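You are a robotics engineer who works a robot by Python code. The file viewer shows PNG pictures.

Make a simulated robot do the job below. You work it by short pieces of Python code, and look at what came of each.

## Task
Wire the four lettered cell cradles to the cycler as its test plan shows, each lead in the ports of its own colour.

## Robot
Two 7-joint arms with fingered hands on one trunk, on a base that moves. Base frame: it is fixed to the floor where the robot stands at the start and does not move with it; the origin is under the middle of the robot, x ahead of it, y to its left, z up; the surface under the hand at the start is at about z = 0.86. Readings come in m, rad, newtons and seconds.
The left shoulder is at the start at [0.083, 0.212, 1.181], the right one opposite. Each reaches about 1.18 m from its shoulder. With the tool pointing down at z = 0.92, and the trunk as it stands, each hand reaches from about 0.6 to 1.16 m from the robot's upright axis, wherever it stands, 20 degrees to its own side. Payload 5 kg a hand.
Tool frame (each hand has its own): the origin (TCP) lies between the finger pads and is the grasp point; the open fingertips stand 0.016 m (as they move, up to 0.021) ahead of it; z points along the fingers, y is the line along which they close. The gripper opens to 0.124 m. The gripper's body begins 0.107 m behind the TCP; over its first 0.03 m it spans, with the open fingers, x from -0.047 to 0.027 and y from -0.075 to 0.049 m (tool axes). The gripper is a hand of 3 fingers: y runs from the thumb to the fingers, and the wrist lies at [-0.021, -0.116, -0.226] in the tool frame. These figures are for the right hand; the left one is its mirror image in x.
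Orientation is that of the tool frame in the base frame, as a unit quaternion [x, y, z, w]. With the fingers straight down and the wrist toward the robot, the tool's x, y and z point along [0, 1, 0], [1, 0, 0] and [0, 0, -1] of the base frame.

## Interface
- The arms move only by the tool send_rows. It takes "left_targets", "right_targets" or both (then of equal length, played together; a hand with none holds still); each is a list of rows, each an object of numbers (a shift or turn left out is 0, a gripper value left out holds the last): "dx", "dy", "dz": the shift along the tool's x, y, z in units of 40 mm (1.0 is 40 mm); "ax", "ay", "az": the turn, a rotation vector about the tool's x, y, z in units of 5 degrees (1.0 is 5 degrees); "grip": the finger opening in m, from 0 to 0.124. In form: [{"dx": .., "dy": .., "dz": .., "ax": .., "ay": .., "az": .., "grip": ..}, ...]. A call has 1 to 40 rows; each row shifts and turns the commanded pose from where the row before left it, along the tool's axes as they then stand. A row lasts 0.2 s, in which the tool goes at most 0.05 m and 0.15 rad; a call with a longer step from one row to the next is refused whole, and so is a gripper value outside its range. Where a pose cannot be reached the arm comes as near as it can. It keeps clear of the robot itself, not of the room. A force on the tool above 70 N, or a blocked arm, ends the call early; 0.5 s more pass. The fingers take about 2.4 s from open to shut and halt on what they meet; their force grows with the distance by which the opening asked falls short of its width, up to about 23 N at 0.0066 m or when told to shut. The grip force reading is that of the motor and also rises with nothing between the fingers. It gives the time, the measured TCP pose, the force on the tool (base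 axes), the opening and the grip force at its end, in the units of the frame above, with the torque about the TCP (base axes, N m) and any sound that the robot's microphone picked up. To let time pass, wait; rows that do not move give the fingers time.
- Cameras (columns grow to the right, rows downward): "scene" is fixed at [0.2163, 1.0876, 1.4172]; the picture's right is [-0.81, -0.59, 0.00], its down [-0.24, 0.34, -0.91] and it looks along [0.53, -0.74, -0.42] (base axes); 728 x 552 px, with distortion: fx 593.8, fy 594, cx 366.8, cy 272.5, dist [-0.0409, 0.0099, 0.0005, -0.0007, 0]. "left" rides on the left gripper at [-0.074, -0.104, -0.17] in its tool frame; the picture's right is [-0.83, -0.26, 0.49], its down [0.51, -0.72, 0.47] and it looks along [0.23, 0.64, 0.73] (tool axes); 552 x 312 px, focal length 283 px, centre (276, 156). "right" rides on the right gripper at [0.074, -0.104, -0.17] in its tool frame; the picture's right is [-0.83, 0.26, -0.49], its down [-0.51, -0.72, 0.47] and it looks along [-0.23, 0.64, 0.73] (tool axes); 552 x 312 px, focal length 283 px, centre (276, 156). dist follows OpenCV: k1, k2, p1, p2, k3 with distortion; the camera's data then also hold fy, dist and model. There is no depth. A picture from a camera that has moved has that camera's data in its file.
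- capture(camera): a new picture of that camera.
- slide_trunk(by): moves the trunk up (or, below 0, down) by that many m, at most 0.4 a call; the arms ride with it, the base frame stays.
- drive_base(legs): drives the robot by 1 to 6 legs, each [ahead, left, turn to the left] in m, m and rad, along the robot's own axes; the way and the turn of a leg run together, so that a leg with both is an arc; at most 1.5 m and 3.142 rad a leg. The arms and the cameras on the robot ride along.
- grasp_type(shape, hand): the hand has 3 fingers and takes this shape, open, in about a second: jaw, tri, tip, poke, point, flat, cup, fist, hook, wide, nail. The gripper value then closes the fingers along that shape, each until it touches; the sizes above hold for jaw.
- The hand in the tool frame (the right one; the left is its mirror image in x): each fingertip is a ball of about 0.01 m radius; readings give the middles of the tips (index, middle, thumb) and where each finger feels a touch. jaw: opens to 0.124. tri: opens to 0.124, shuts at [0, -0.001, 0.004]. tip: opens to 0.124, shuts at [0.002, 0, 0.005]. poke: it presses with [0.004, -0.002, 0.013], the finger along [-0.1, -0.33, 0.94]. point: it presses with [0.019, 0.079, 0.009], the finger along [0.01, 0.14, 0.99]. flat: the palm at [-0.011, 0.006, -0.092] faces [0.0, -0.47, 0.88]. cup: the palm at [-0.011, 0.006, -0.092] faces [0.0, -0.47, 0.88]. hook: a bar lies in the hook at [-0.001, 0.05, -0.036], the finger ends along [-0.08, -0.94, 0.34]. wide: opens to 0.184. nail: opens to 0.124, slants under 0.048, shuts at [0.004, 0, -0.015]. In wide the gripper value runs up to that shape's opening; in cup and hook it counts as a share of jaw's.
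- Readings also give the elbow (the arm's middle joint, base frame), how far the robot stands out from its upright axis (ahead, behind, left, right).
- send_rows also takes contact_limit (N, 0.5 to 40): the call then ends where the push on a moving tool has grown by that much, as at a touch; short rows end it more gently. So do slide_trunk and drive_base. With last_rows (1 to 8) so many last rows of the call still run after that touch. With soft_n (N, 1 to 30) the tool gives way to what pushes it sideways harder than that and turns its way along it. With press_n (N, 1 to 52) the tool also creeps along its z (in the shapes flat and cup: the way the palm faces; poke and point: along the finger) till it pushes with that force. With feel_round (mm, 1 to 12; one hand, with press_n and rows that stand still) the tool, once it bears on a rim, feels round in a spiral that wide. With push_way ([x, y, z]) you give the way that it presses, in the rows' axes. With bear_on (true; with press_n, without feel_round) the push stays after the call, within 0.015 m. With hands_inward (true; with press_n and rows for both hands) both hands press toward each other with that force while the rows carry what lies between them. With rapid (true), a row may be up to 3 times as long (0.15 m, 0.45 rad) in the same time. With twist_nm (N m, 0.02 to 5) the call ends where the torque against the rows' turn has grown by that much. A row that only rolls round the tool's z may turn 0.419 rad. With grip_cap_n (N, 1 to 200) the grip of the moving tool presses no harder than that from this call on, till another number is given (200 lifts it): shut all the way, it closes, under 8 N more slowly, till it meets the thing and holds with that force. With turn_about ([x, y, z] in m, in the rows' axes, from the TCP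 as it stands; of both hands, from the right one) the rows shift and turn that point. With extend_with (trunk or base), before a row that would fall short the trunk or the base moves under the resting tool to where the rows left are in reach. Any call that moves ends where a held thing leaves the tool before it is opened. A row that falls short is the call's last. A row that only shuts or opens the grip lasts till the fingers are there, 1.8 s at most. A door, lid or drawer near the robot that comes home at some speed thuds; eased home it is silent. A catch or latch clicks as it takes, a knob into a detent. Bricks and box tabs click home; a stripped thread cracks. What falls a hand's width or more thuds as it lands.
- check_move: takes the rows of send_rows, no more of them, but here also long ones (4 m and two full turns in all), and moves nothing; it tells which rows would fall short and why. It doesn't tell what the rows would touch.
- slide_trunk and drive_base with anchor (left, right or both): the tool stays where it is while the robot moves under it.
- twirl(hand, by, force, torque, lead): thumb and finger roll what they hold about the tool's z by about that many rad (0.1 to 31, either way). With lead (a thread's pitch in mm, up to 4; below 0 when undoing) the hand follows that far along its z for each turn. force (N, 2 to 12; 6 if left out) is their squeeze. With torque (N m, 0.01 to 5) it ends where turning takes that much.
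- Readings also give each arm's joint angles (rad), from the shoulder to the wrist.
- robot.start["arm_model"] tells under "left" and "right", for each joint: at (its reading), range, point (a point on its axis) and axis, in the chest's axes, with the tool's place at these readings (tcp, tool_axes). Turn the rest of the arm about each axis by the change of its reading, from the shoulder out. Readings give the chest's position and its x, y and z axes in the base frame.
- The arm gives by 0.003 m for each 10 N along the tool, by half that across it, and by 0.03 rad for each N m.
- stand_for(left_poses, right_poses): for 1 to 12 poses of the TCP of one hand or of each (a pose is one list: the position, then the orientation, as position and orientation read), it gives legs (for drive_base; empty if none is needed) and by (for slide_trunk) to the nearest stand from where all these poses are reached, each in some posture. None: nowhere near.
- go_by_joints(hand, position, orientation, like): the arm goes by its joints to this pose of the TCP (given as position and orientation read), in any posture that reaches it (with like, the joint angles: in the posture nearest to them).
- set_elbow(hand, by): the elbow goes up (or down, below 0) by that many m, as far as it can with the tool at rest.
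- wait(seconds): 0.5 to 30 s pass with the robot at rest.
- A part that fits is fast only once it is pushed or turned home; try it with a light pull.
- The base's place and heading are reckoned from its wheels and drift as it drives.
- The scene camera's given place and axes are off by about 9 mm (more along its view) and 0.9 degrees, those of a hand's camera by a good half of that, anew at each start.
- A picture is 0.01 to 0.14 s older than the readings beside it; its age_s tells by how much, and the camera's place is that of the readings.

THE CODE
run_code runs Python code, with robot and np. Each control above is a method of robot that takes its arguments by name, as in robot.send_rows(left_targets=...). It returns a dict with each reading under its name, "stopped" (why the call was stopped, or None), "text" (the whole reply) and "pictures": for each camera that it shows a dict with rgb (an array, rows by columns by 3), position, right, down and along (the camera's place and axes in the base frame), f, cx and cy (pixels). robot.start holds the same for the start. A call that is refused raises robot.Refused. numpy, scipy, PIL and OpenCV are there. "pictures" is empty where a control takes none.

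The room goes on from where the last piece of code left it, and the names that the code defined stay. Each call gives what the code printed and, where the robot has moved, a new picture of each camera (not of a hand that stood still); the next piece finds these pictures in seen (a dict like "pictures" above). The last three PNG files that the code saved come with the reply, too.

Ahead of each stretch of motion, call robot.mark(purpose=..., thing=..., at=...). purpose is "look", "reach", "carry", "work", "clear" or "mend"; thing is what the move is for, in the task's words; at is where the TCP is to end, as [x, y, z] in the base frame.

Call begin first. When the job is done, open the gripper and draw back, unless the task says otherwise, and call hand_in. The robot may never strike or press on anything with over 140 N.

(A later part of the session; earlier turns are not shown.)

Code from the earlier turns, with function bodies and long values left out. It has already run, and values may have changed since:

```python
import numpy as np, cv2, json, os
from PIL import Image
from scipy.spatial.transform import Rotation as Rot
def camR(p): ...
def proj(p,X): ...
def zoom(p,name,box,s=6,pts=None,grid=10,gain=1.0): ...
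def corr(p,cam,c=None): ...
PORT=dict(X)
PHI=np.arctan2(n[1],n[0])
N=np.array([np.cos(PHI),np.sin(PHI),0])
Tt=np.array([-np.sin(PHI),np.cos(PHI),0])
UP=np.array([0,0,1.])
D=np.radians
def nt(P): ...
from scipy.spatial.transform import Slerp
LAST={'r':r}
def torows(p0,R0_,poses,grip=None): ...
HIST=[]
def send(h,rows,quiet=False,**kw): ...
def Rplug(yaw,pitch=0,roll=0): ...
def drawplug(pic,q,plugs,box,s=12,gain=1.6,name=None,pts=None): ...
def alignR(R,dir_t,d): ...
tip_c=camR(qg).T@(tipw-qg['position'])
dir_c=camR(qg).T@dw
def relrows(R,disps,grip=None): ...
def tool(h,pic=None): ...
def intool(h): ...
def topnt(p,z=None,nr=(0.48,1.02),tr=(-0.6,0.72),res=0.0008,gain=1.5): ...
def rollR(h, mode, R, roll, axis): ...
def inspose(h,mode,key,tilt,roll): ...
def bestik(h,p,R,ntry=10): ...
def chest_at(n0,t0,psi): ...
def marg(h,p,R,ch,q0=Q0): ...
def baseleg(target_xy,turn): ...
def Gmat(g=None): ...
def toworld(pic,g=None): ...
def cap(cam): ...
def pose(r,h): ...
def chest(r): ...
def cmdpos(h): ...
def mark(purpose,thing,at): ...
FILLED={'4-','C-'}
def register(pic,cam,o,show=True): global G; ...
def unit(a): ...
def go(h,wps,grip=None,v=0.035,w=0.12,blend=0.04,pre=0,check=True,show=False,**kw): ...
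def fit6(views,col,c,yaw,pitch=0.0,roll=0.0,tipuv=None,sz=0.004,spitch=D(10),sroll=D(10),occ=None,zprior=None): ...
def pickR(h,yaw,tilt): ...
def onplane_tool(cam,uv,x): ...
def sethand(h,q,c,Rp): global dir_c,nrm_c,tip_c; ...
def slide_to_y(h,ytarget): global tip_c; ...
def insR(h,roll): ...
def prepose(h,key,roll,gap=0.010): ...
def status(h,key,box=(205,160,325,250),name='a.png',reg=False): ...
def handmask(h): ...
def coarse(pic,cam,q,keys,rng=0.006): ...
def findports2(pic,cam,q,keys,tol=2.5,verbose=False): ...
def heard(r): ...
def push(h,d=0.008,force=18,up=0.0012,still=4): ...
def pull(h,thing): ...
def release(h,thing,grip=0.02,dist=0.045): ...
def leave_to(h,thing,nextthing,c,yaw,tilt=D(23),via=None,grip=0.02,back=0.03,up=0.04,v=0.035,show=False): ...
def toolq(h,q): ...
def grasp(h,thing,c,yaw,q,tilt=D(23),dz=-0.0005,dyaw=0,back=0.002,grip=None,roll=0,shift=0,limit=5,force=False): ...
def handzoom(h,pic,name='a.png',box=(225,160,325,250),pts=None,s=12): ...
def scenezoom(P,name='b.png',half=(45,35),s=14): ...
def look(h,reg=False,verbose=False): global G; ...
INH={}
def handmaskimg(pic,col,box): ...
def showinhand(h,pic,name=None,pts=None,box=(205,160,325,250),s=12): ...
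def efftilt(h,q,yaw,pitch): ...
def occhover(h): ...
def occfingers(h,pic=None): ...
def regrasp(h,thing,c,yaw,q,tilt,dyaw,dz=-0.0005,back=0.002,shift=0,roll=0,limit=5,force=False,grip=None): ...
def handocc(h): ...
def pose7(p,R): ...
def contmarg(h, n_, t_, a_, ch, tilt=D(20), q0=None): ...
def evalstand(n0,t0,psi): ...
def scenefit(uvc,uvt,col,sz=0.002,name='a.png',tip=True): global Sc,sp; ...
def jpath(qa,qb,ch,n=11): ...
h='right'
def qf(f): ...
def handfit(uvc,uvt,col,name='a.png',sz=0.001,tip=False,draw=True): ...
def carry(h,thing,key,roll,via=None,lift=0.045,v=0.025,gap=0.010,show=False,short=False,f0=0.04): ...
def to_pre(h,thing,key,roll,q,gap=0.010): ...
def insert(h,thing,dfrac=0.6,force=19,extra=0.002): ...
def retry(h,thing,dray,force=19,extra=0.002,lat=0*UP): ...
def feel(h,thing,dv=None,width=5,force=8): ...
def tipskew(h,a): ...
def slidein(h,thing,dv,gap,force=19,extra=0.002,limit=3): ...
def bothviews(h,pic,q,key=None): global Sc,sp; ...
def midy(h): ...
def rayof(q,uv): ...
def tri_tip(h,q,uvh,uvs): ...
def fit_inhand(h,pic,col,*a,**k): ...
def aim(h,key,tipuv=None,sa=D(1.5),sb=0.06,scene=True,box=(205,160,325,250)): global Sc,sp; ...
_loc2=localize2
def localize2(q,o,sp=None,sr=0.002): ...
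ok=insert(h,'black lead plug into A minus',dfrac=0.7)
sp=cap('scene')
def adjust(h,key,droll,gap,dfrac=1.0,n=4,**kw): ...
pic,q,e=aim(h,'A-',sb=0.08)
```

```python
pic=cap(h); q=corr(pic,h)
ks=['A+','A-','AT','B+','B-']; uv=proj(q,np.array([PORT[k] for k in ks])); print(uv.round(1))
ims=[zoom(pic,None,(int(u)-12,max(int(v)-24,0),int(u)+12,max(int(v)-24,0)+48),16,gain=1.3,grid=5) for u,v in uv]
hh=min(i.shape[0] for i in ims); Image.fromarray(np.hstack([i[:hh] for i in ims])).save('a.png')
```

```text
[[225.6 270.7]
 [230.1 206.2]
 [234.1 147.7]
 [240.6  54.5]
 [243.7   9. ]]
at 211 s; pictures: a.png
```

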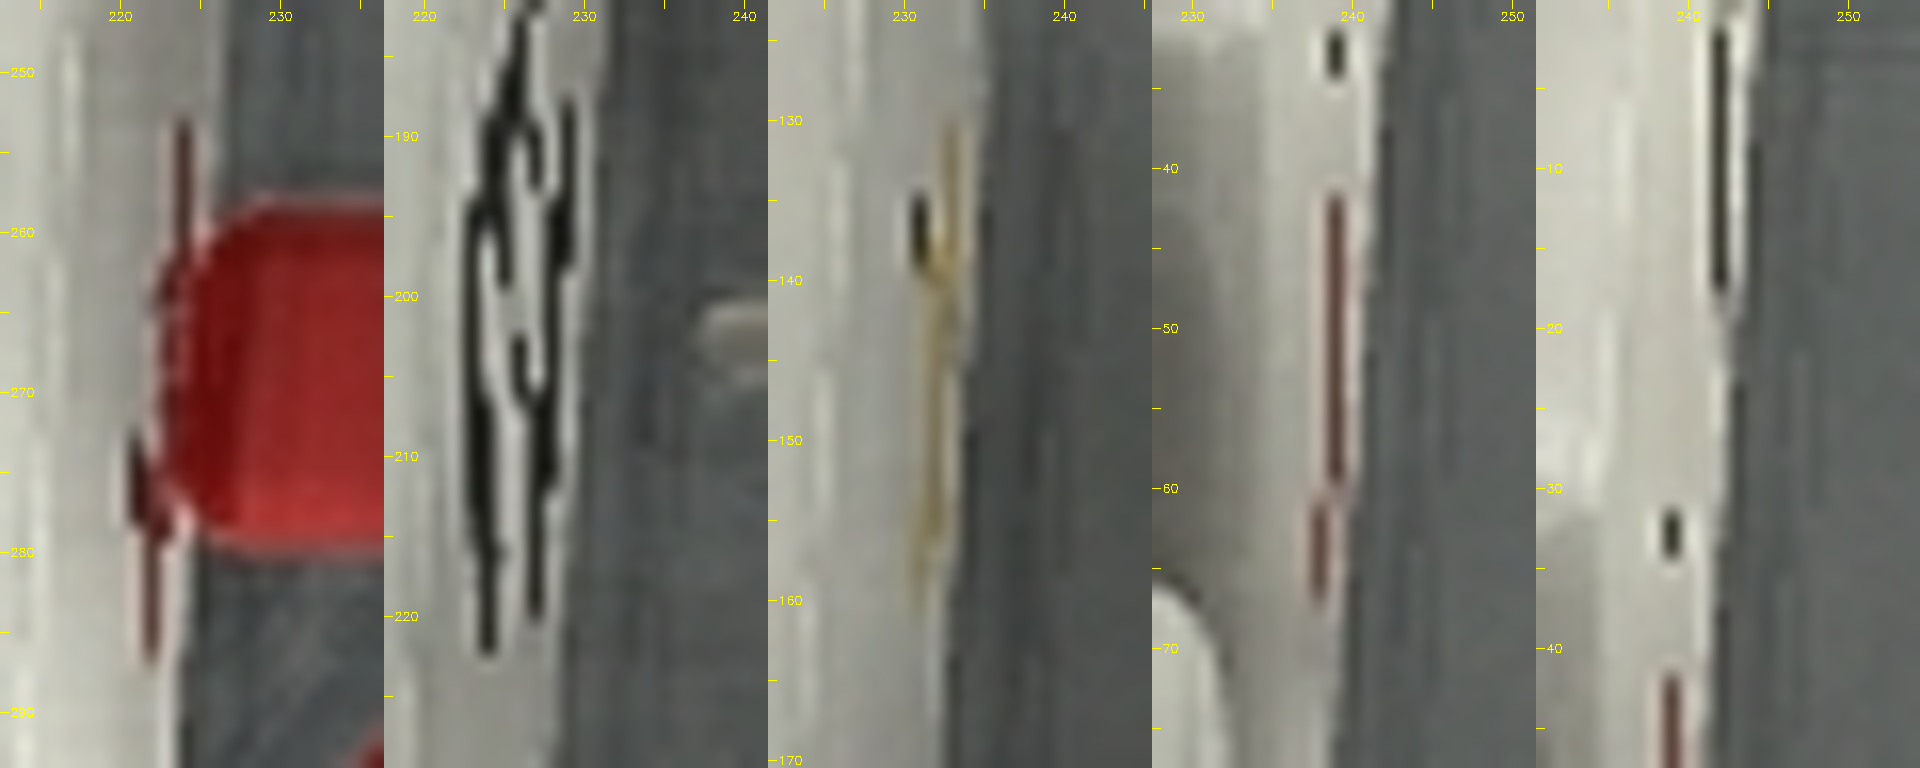

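```python
om={'A+':np.array([223.0,269.6]),'A-':np.array([228.0,203.8]),'AT':np.array([232.0,145.1]),'B+':np.array([238.7,54.2])}
for spz in (0.0004,0.0015):
    q2,d=_loc2(q,om,(0.003,0.003,spz),0.002); print('corr',(nt(d[:3])*1000).round(1),(nt(d[3:])*1000).round(1),[ (proj(q2,PORT[k])[0]-om[k]).round(1) for k in om])
    tw=q2['position']+camR(q2)@tip_c; print('port-tip',(nt(PORT['A-']-tw)*1000).round(1))
q2,d=_loc2(q,om,(0.003,0.003,0.0007),0.002)
pp,RR=toolq(h,q2); I=INH[h]; cc=pp+RR@I['x'][:3]; sp=cap('scene'); Sc=corr(sp,'scene'); u,v=proj(Sc,cc)[0]
tips=np.array(LAST['r']['right_fingertips'])@RR.T+pp
Ap=(PORT['A+']-0.0135*N-0.0005*N,Rplug(PHI,0,D(-10)))
drawplug(sp,Sc,[(cc,RR@I['R']),Ap],(120,415,205,470),18,gain=2.2,name='b.png',pts=proj(Sc,tips));
```

```text
corr [-1.6  1.2  0. ] [-0.8  0.1  0.5] [array([ 0.2, -0.7]), array([-0.2,  0.7]), array([-0. ,  1.1]), array([-0. , -1.1])]
port-tip [6.2 1.2 0.5]
corr [-1.6  1.3  0.4] [-0.7  0.1  0.5] [array([ 0.2, -0.8]), array([-0.2,  0.7]), array([-0. ,  1.2]), array([-0. , -0.8])]
port-tip [6.2 1.2 0.1]
at 211 s; pictures: b.png
```

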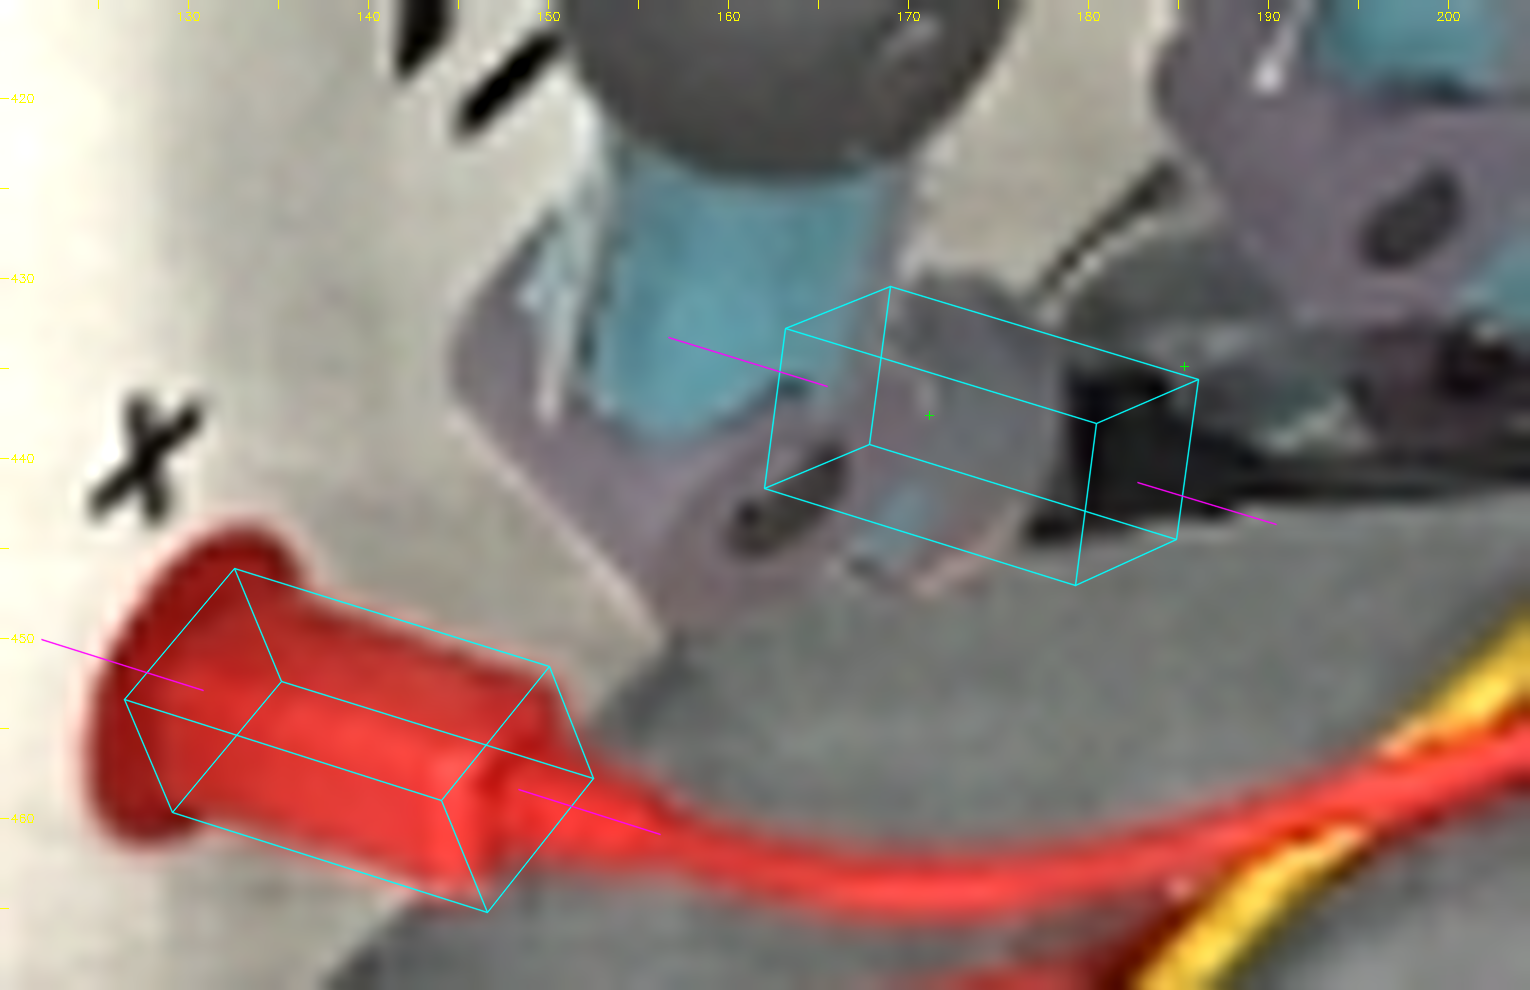

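```python
x0=INH[h]['x'].copy()
for a_,sa_,b_,sb_ in ((D(26),D(15),-0.24,0.3),(D(28),D(10),-0.21,0.04)):
    fit_inhand(h,pic,'k',a_,sa=sa_,b0=b_,sb=sb_,start=x0,tipuv=np.array([237.3,202.7]))
    I=INH[h]; cc=pp+RR@I['x'][:3]; rear=cc-0.0135*(RR@I['R'])[:,0]
    tw=q2['position']+camR(q2)@tip_c; print('  rear px',proj(Sc,rear)[0].round(1),'port-tip',(nt(PORT['A-']-tw)*1000).round(1),'dir',nt(camR(q2)@dir_c).round(3))
showinhand(h,pic,'a.png')
drawplug(sp,Sc,[(cc,RR@I['R'])],(145,420,205,460),22,gain=2.4,name='b.png');
```

```text
in hand: centre [ 7.5 -2.9 -8. ] tip [ 32.5 -11.1   0.8] tilt/skew/roll [ 19.4 -17.3  -2. ] tip px [237.2 202.7] cost 5.0
  rear px [182.7 441.8] port-tip [ 6.4  1.4 -0.9] dir [ 0.998 -0.013  0.059]
in hand: centre [ 7.6 -2.9 -7.8] tip [31.4 -8.6  5.2] tilt/skew/roll [ 28.8 -11.9  -3.1] tip px [237.4 202.7] cost 4.6
  rear px [182.2 440.4] port-tip [6.4 1.8 4.3] dir [ 0.992 -0.027 -0.125]
at 211 s; pictures: a.png, b.png
```

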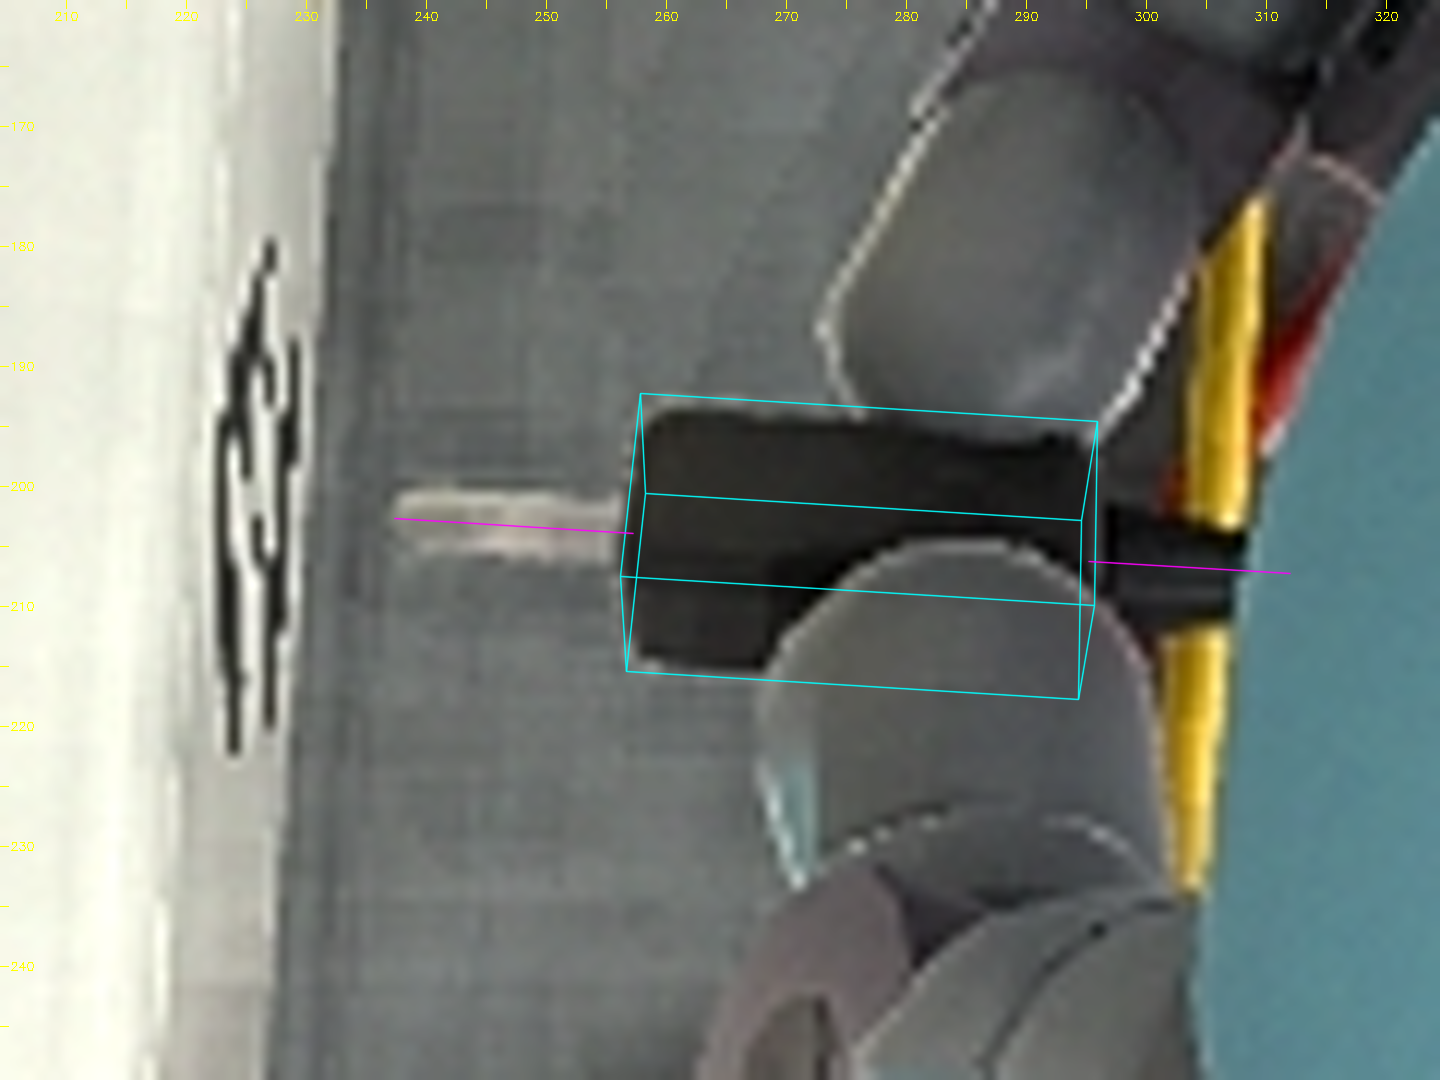

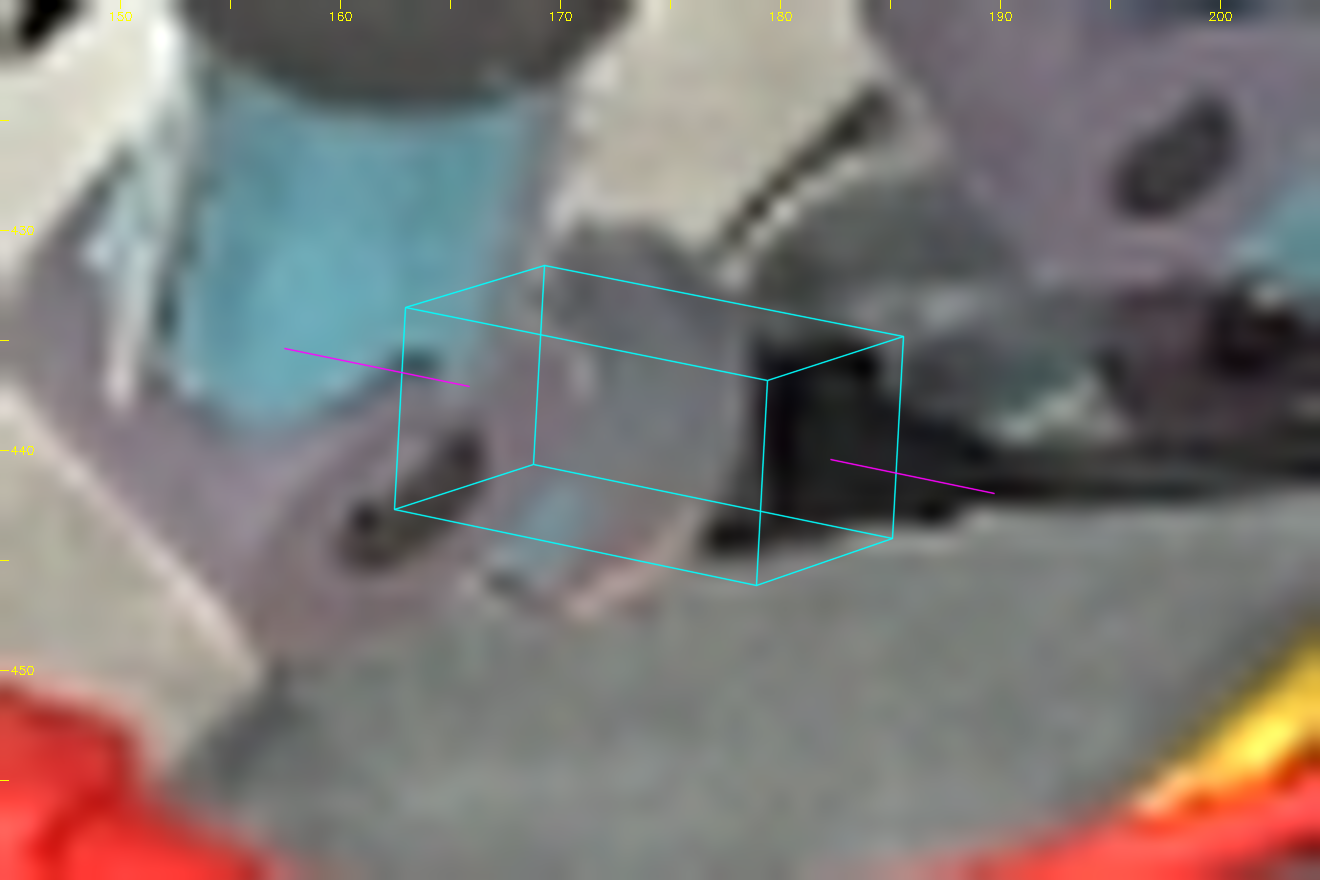

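```python
def realign(h,key,q,gap,dfrac=1.0,n=3):
    pp,RR=toolq(h,q); tip_t,dir_t=intool(h)
    R1=alignR(RR,dir_t,N); R1=Rot.from_rotvec(dfrac*Rot.from_matrix(R1@RR.T).as_rotvec()).as_matrix()@RR
    t0=pp+RR@tip_t; t1=PORT[key]-gap*N; ps=[]
    for f in np.linspace(0,1,n+1)[1:]:
        Rf=Slerp([0,1],Rot.from_matrix([RR,R1]))(f).as_matrix(); ps.append((t0+(t1-t0)*f-Rf@tip_t,Rf))
    return send(h,torows(pp,RR,ps))
r=realign(h,'A-',q2,0.005)
pic,q,e=aim(h,'A-',sa=D(3),sb=0.03)
```

```text
t 211.7 stop: None | ntz [0.9442 0.5081 0.8843] F ntz [-0.2 -1.9 -0.1] M [0.01, 0.02, 0.08] w 0.0026 gf 23.1
   q [2.224, 0.204, -1.841, 1.566, -1.787, 1.515, 0.171] elbow [0.67 0.14 1.22] tips [[0.0063, 0.012, -0.0129], [-0.0121, -0.0013, -0.0704], [0.002, -0.0147, -0.0162]]
   > right_touch: [[0.0021, 0.0051, -0.0099], -, [0.0044, -0.008, -0.0078]]
   > right joints allow a turn about the tool's z of: [2.967, -1.745]
ports ['A-', 'B+'] cam corr ntz [-1.2  0.9  0.1] rot [-0.1  0.   0.2] rms 0.09
in hand: centre [ 7.6 -2.9 -7.9] tip [31.1 -8.5  5.6] tilt/skew/roll [ 29.9 -11.6  -4.3] tip px [237.5 202.9] cost 5.4
port-tip mm [ 5.5 -1.5  1.4] dir [ 1.     0.007 -0.024] finger skew -11.3
at 212 s; pictures: scene, right, a.png, b.png
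```

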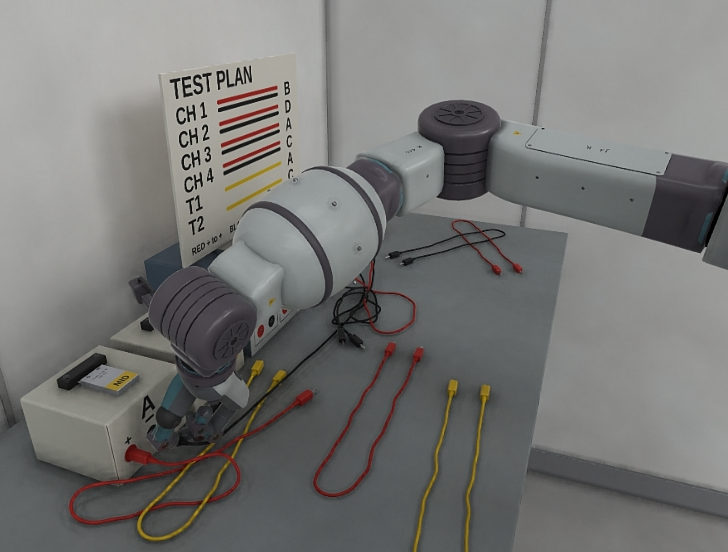

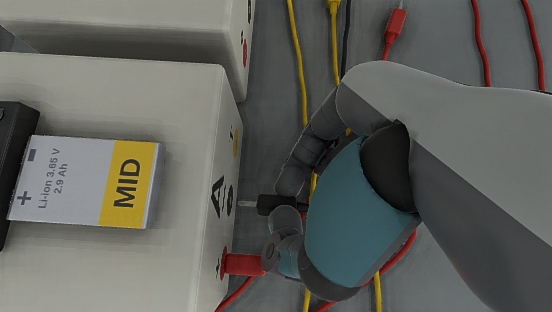

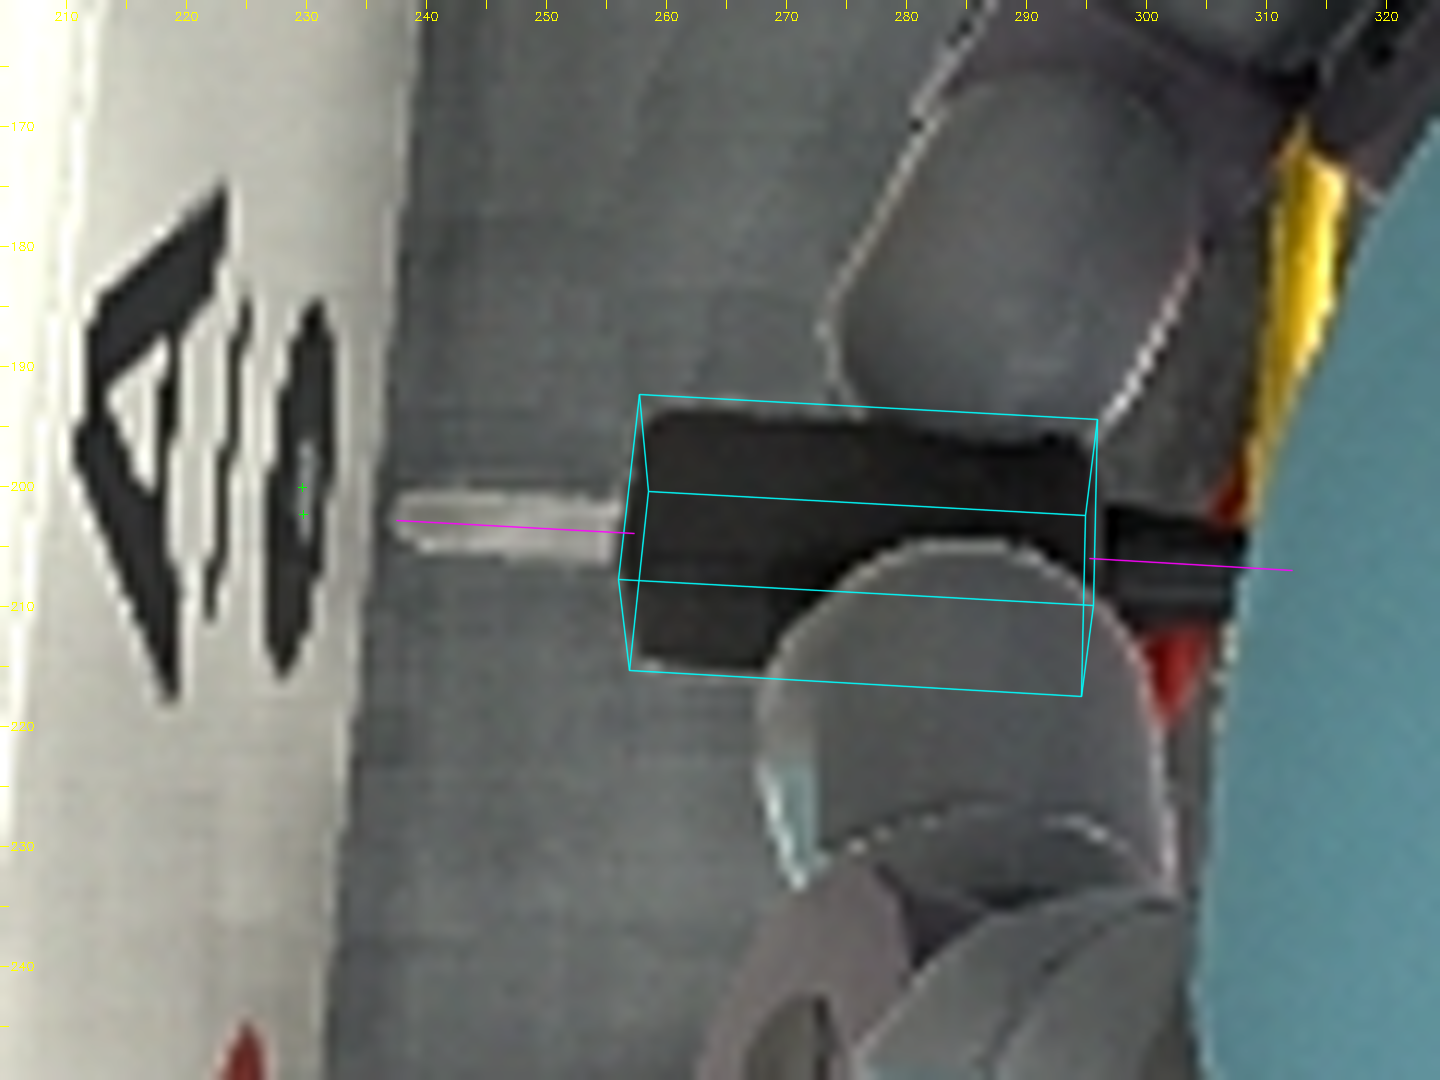

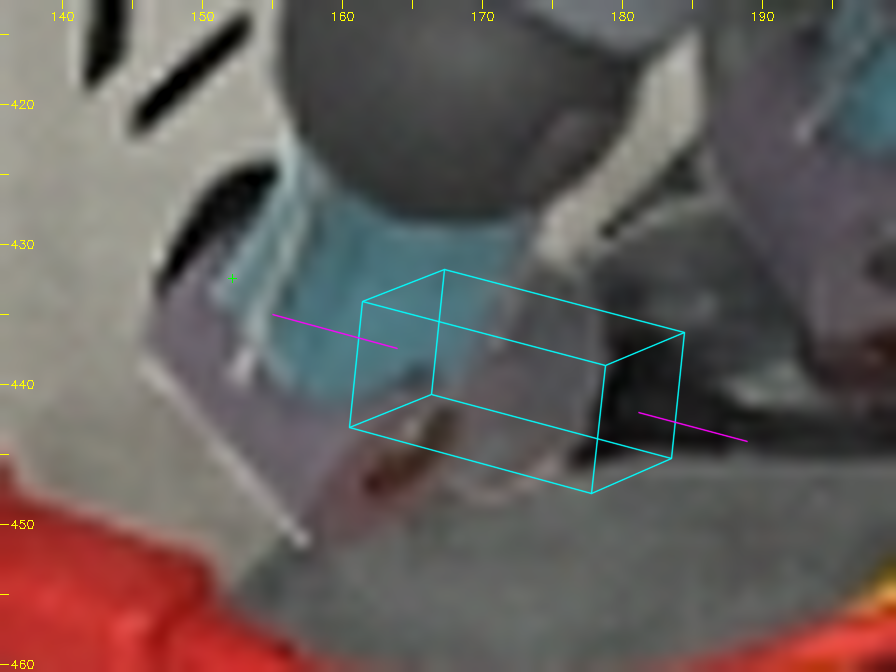

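```python
ok=slidein(h,'black lead plug into A minus',-0.0015*Tt+0.0010*UP,0.0055,limit=4); print(ok)
_=status(h,'A-')
```

```text
ports ['A-', 'B+'] cam corr ntz [-1.2  0.9  0.1] rot [-0.1  0.   0.2] rms 0.08
ports ['B+'] cam corr ntz [-1.7  2.1 -0. ] rot [ 0.4  0.2 -0.1] rms 0.03
slide in: stopped moved [10.  -0.9  1.8] tip-port [4.5 0.5 0.4] F [ 0.7 -1.3  0.7]
push: F [-17.7  -2.1  -1.7] last [-19.4  -3.1  -2.3] moved mm [ 9.5 -0.   0.5] w 0.0028 gf 23.1 None [] touch [[0.0038, 0.0056, -0.0103], None, [0.0021, -0.007, -0.0114]]
False
ports [] cam corr ntz [0. 0. 0.] rot [0. 0. 0.] rms None
tip-port mm [15.7 -1.9  0.9] dir [ 1.     0.004 -0.025]
at 216 s; pictures: scene, right, b.png, a.png
```

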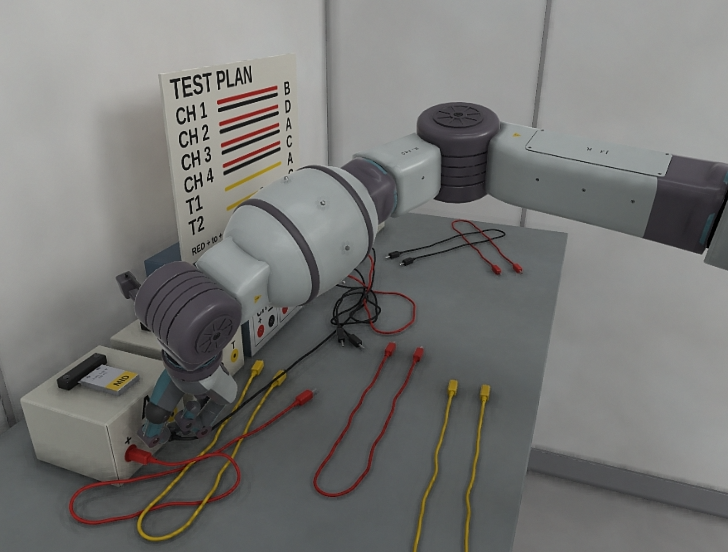

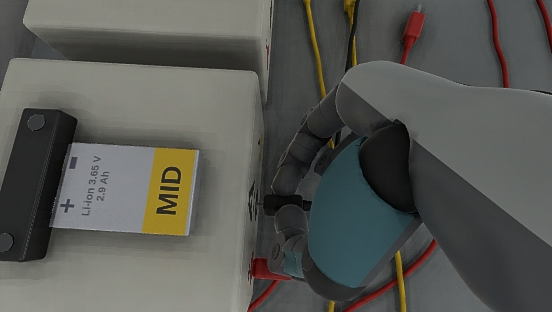

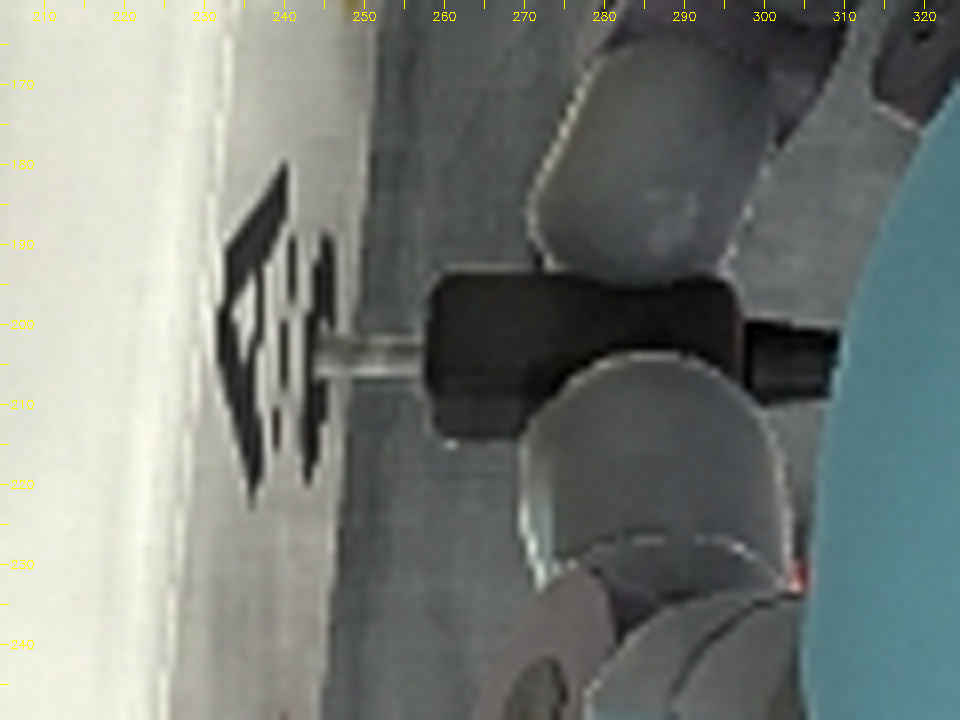

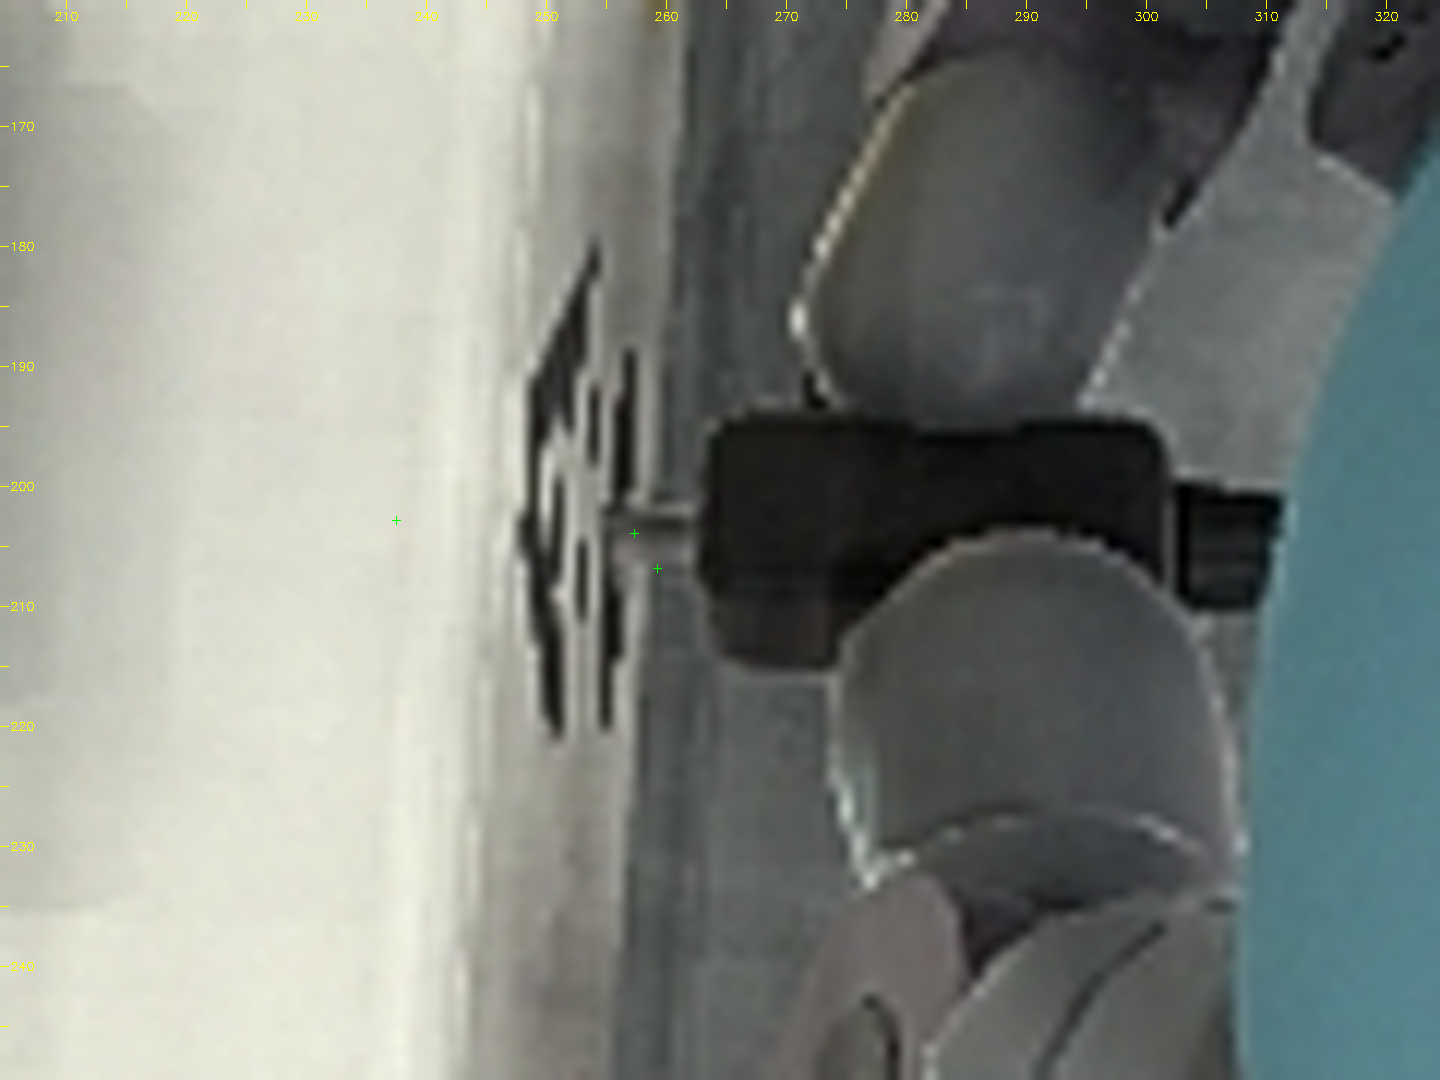

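```python
mark('work','black lead plug into A minus',tool(h)[0]+0.005*N)
r=push(h,d=0.004,force=24,up=0.0004,still=2)
if heard(r): pull(h,'black lead plug in A minus'); FILLED.add('A-')
_=status(h,'A-')
```

```text
push: F [-21.6  -2.3  -2. ] last [-21.7  -1.3  -2.1] moved mm [2.6 0.4 0.4] w 0.0029 gf 22.9 None [] touch [[0.0043, 0.0059, -0.009], None, [0.0007, -0.0068, -0.0114]]
ports [] cam corr ntz [0. 0. 0.] rot [0. 0. 0.] rms None
tip-port mm [18.3 -1.4  1.3] dir [ 1.     0.005 -0.023]
at 217 s; pictures: scene, right, a.png
```

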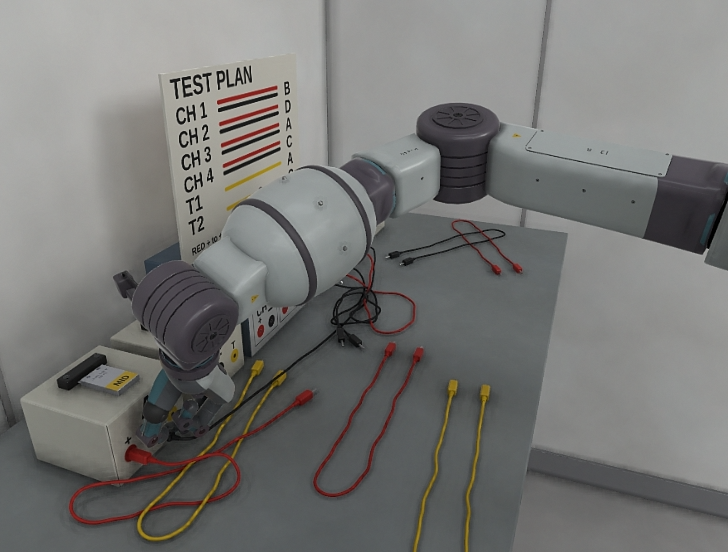

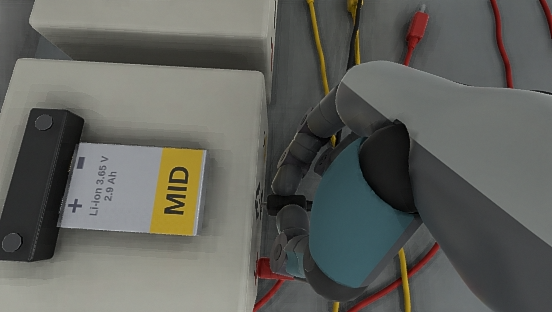

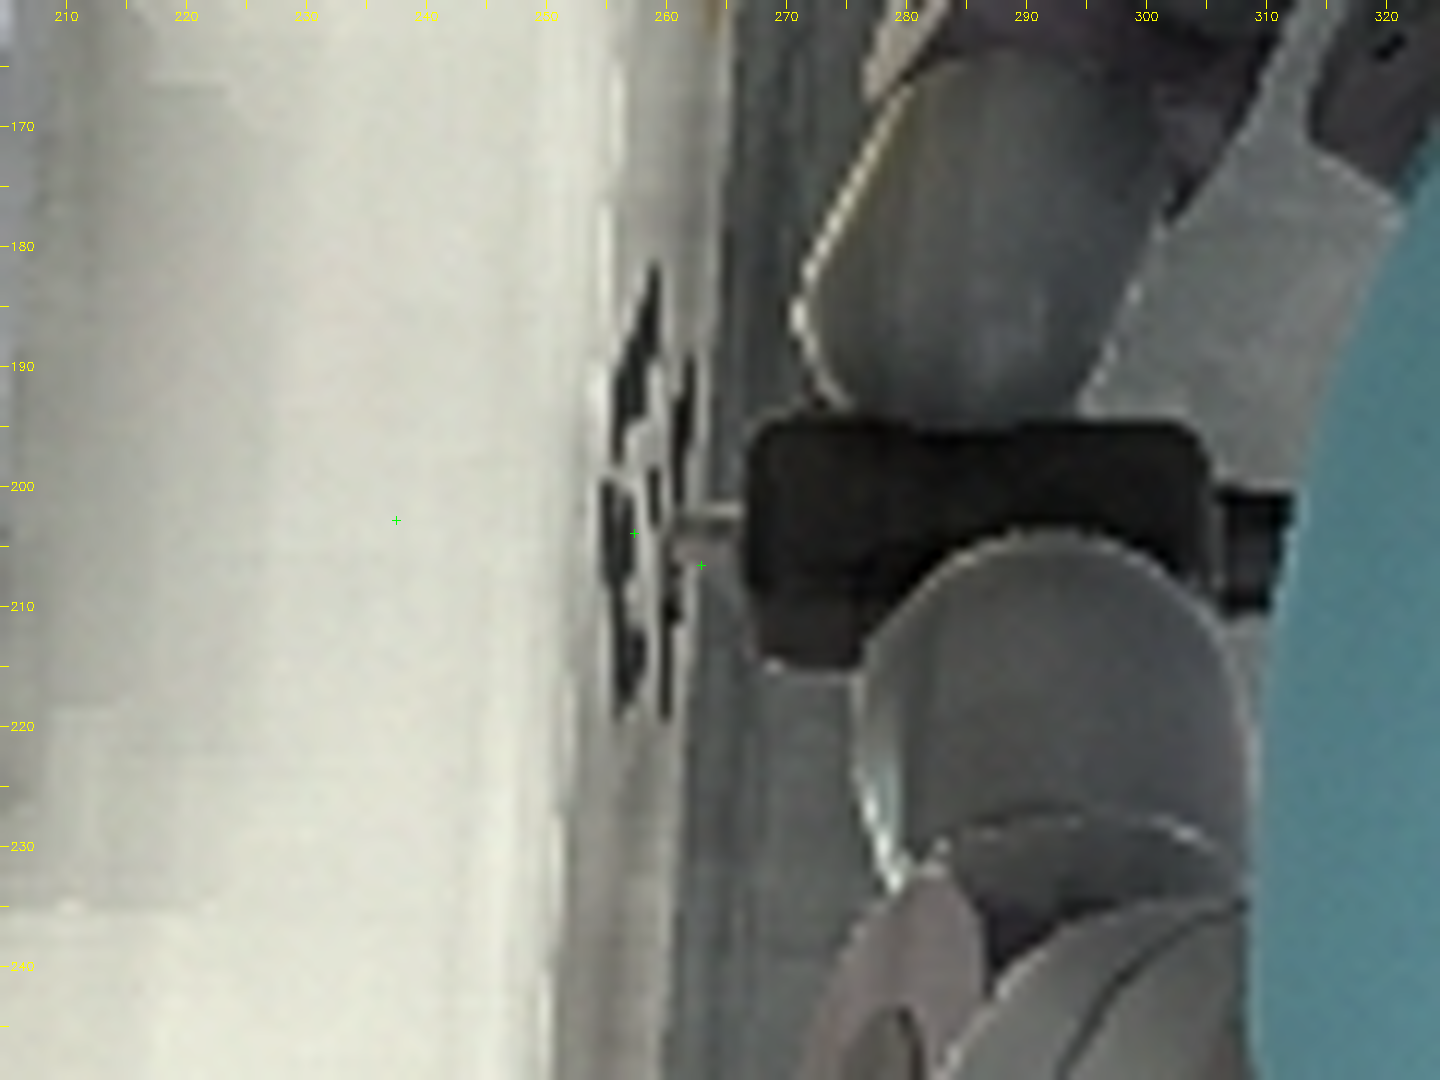

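```python
pp,RR=tool(h)
r=send(h,relrows(RR,[0.0012*N-0.0007*UP-0.0004*Tt]*2+[0.0012*N]+[0*UP]*2),press_n=27,push_way=[float(v) for v in RR.T@N],quiet=True)
print('F',nt(r[h+'_mean force']).round(1),nt(r[h+'_force']).round(1),'M',nt(r[h+'_moment']).round(2),'moved',(nt(tool(h)[0]-pp)*1000).round(1),heard(r),r['stopped'],r['right_touch'],r['right_fingertips'])
if heard(r): pull(h,'black lead plug in A minus'); FILLED.add('A-')
_=status(h,'A-')
```

```text
F [-22.2  -0.6  -0.6] [-25.5  -1.4  -1. ] M [-0.03 -0.21 -0.12] moved [ 5.1  0.4 -1. ] ['heard: snap'] None [[0.0033, 0.0049, -0.0083], None, [0.0016, -0.0065, -0.0094]] [[0.0076, 0.0134, -0.0127], [-0.0121, -0.0013, -0.0704], [-0.0039, -0.013, -0.0175]]
pull: F [6.4 1.2 0.2] last [ 5.   1.5 -0.2] moved mm [-4.6 -0.9 -0.9] w 0.0019 None []
ports [] cam corr ntz [0. 0. 0.] rot [0. 0. 0.] rms None
tip-port mm [18.8 -1.9 -0.5] dir [ 1.     0.008 -0.022]
at 219 s; pictures: scene, a.png
```

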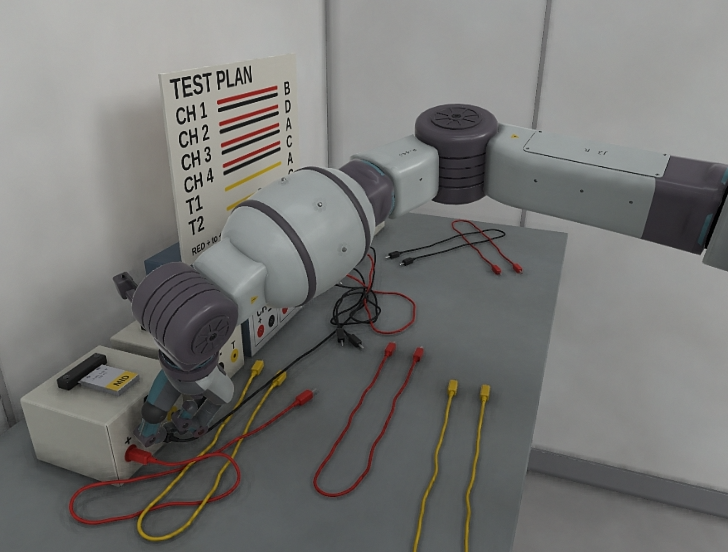

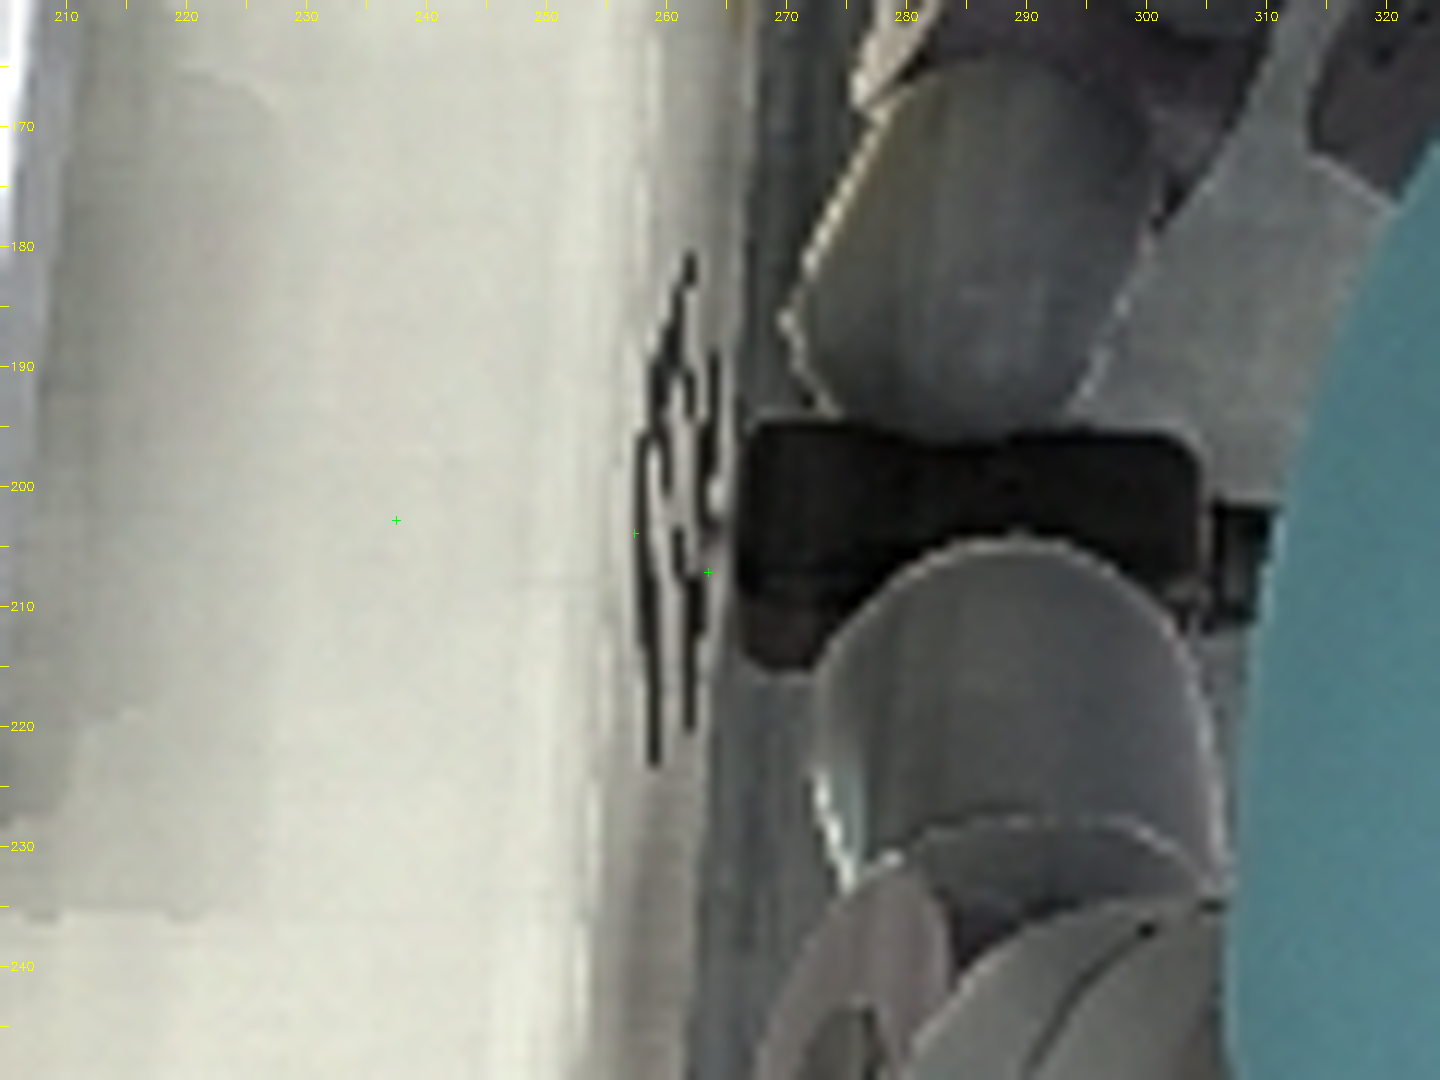

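```python
sp=cap('scene'); Sc=corr(sp,'scene')
acc=np.mean([cap('scene')['rgb'].astype(float) for _ in range(3)],0); sp2=dict(sp); sp2['rgb']=acc.astype(np.uint8)
zoom(sp2,'a.png',(320,270,430,360),14,gain=1.9,grid=10)
Image.fromarray(topnt(Sc,nr=(0.66,1.0),tr=(-0.2,0.7),res=0.0006)).save('b.png')
```

```text
at 219 s; pictures: a.png, b.png
```

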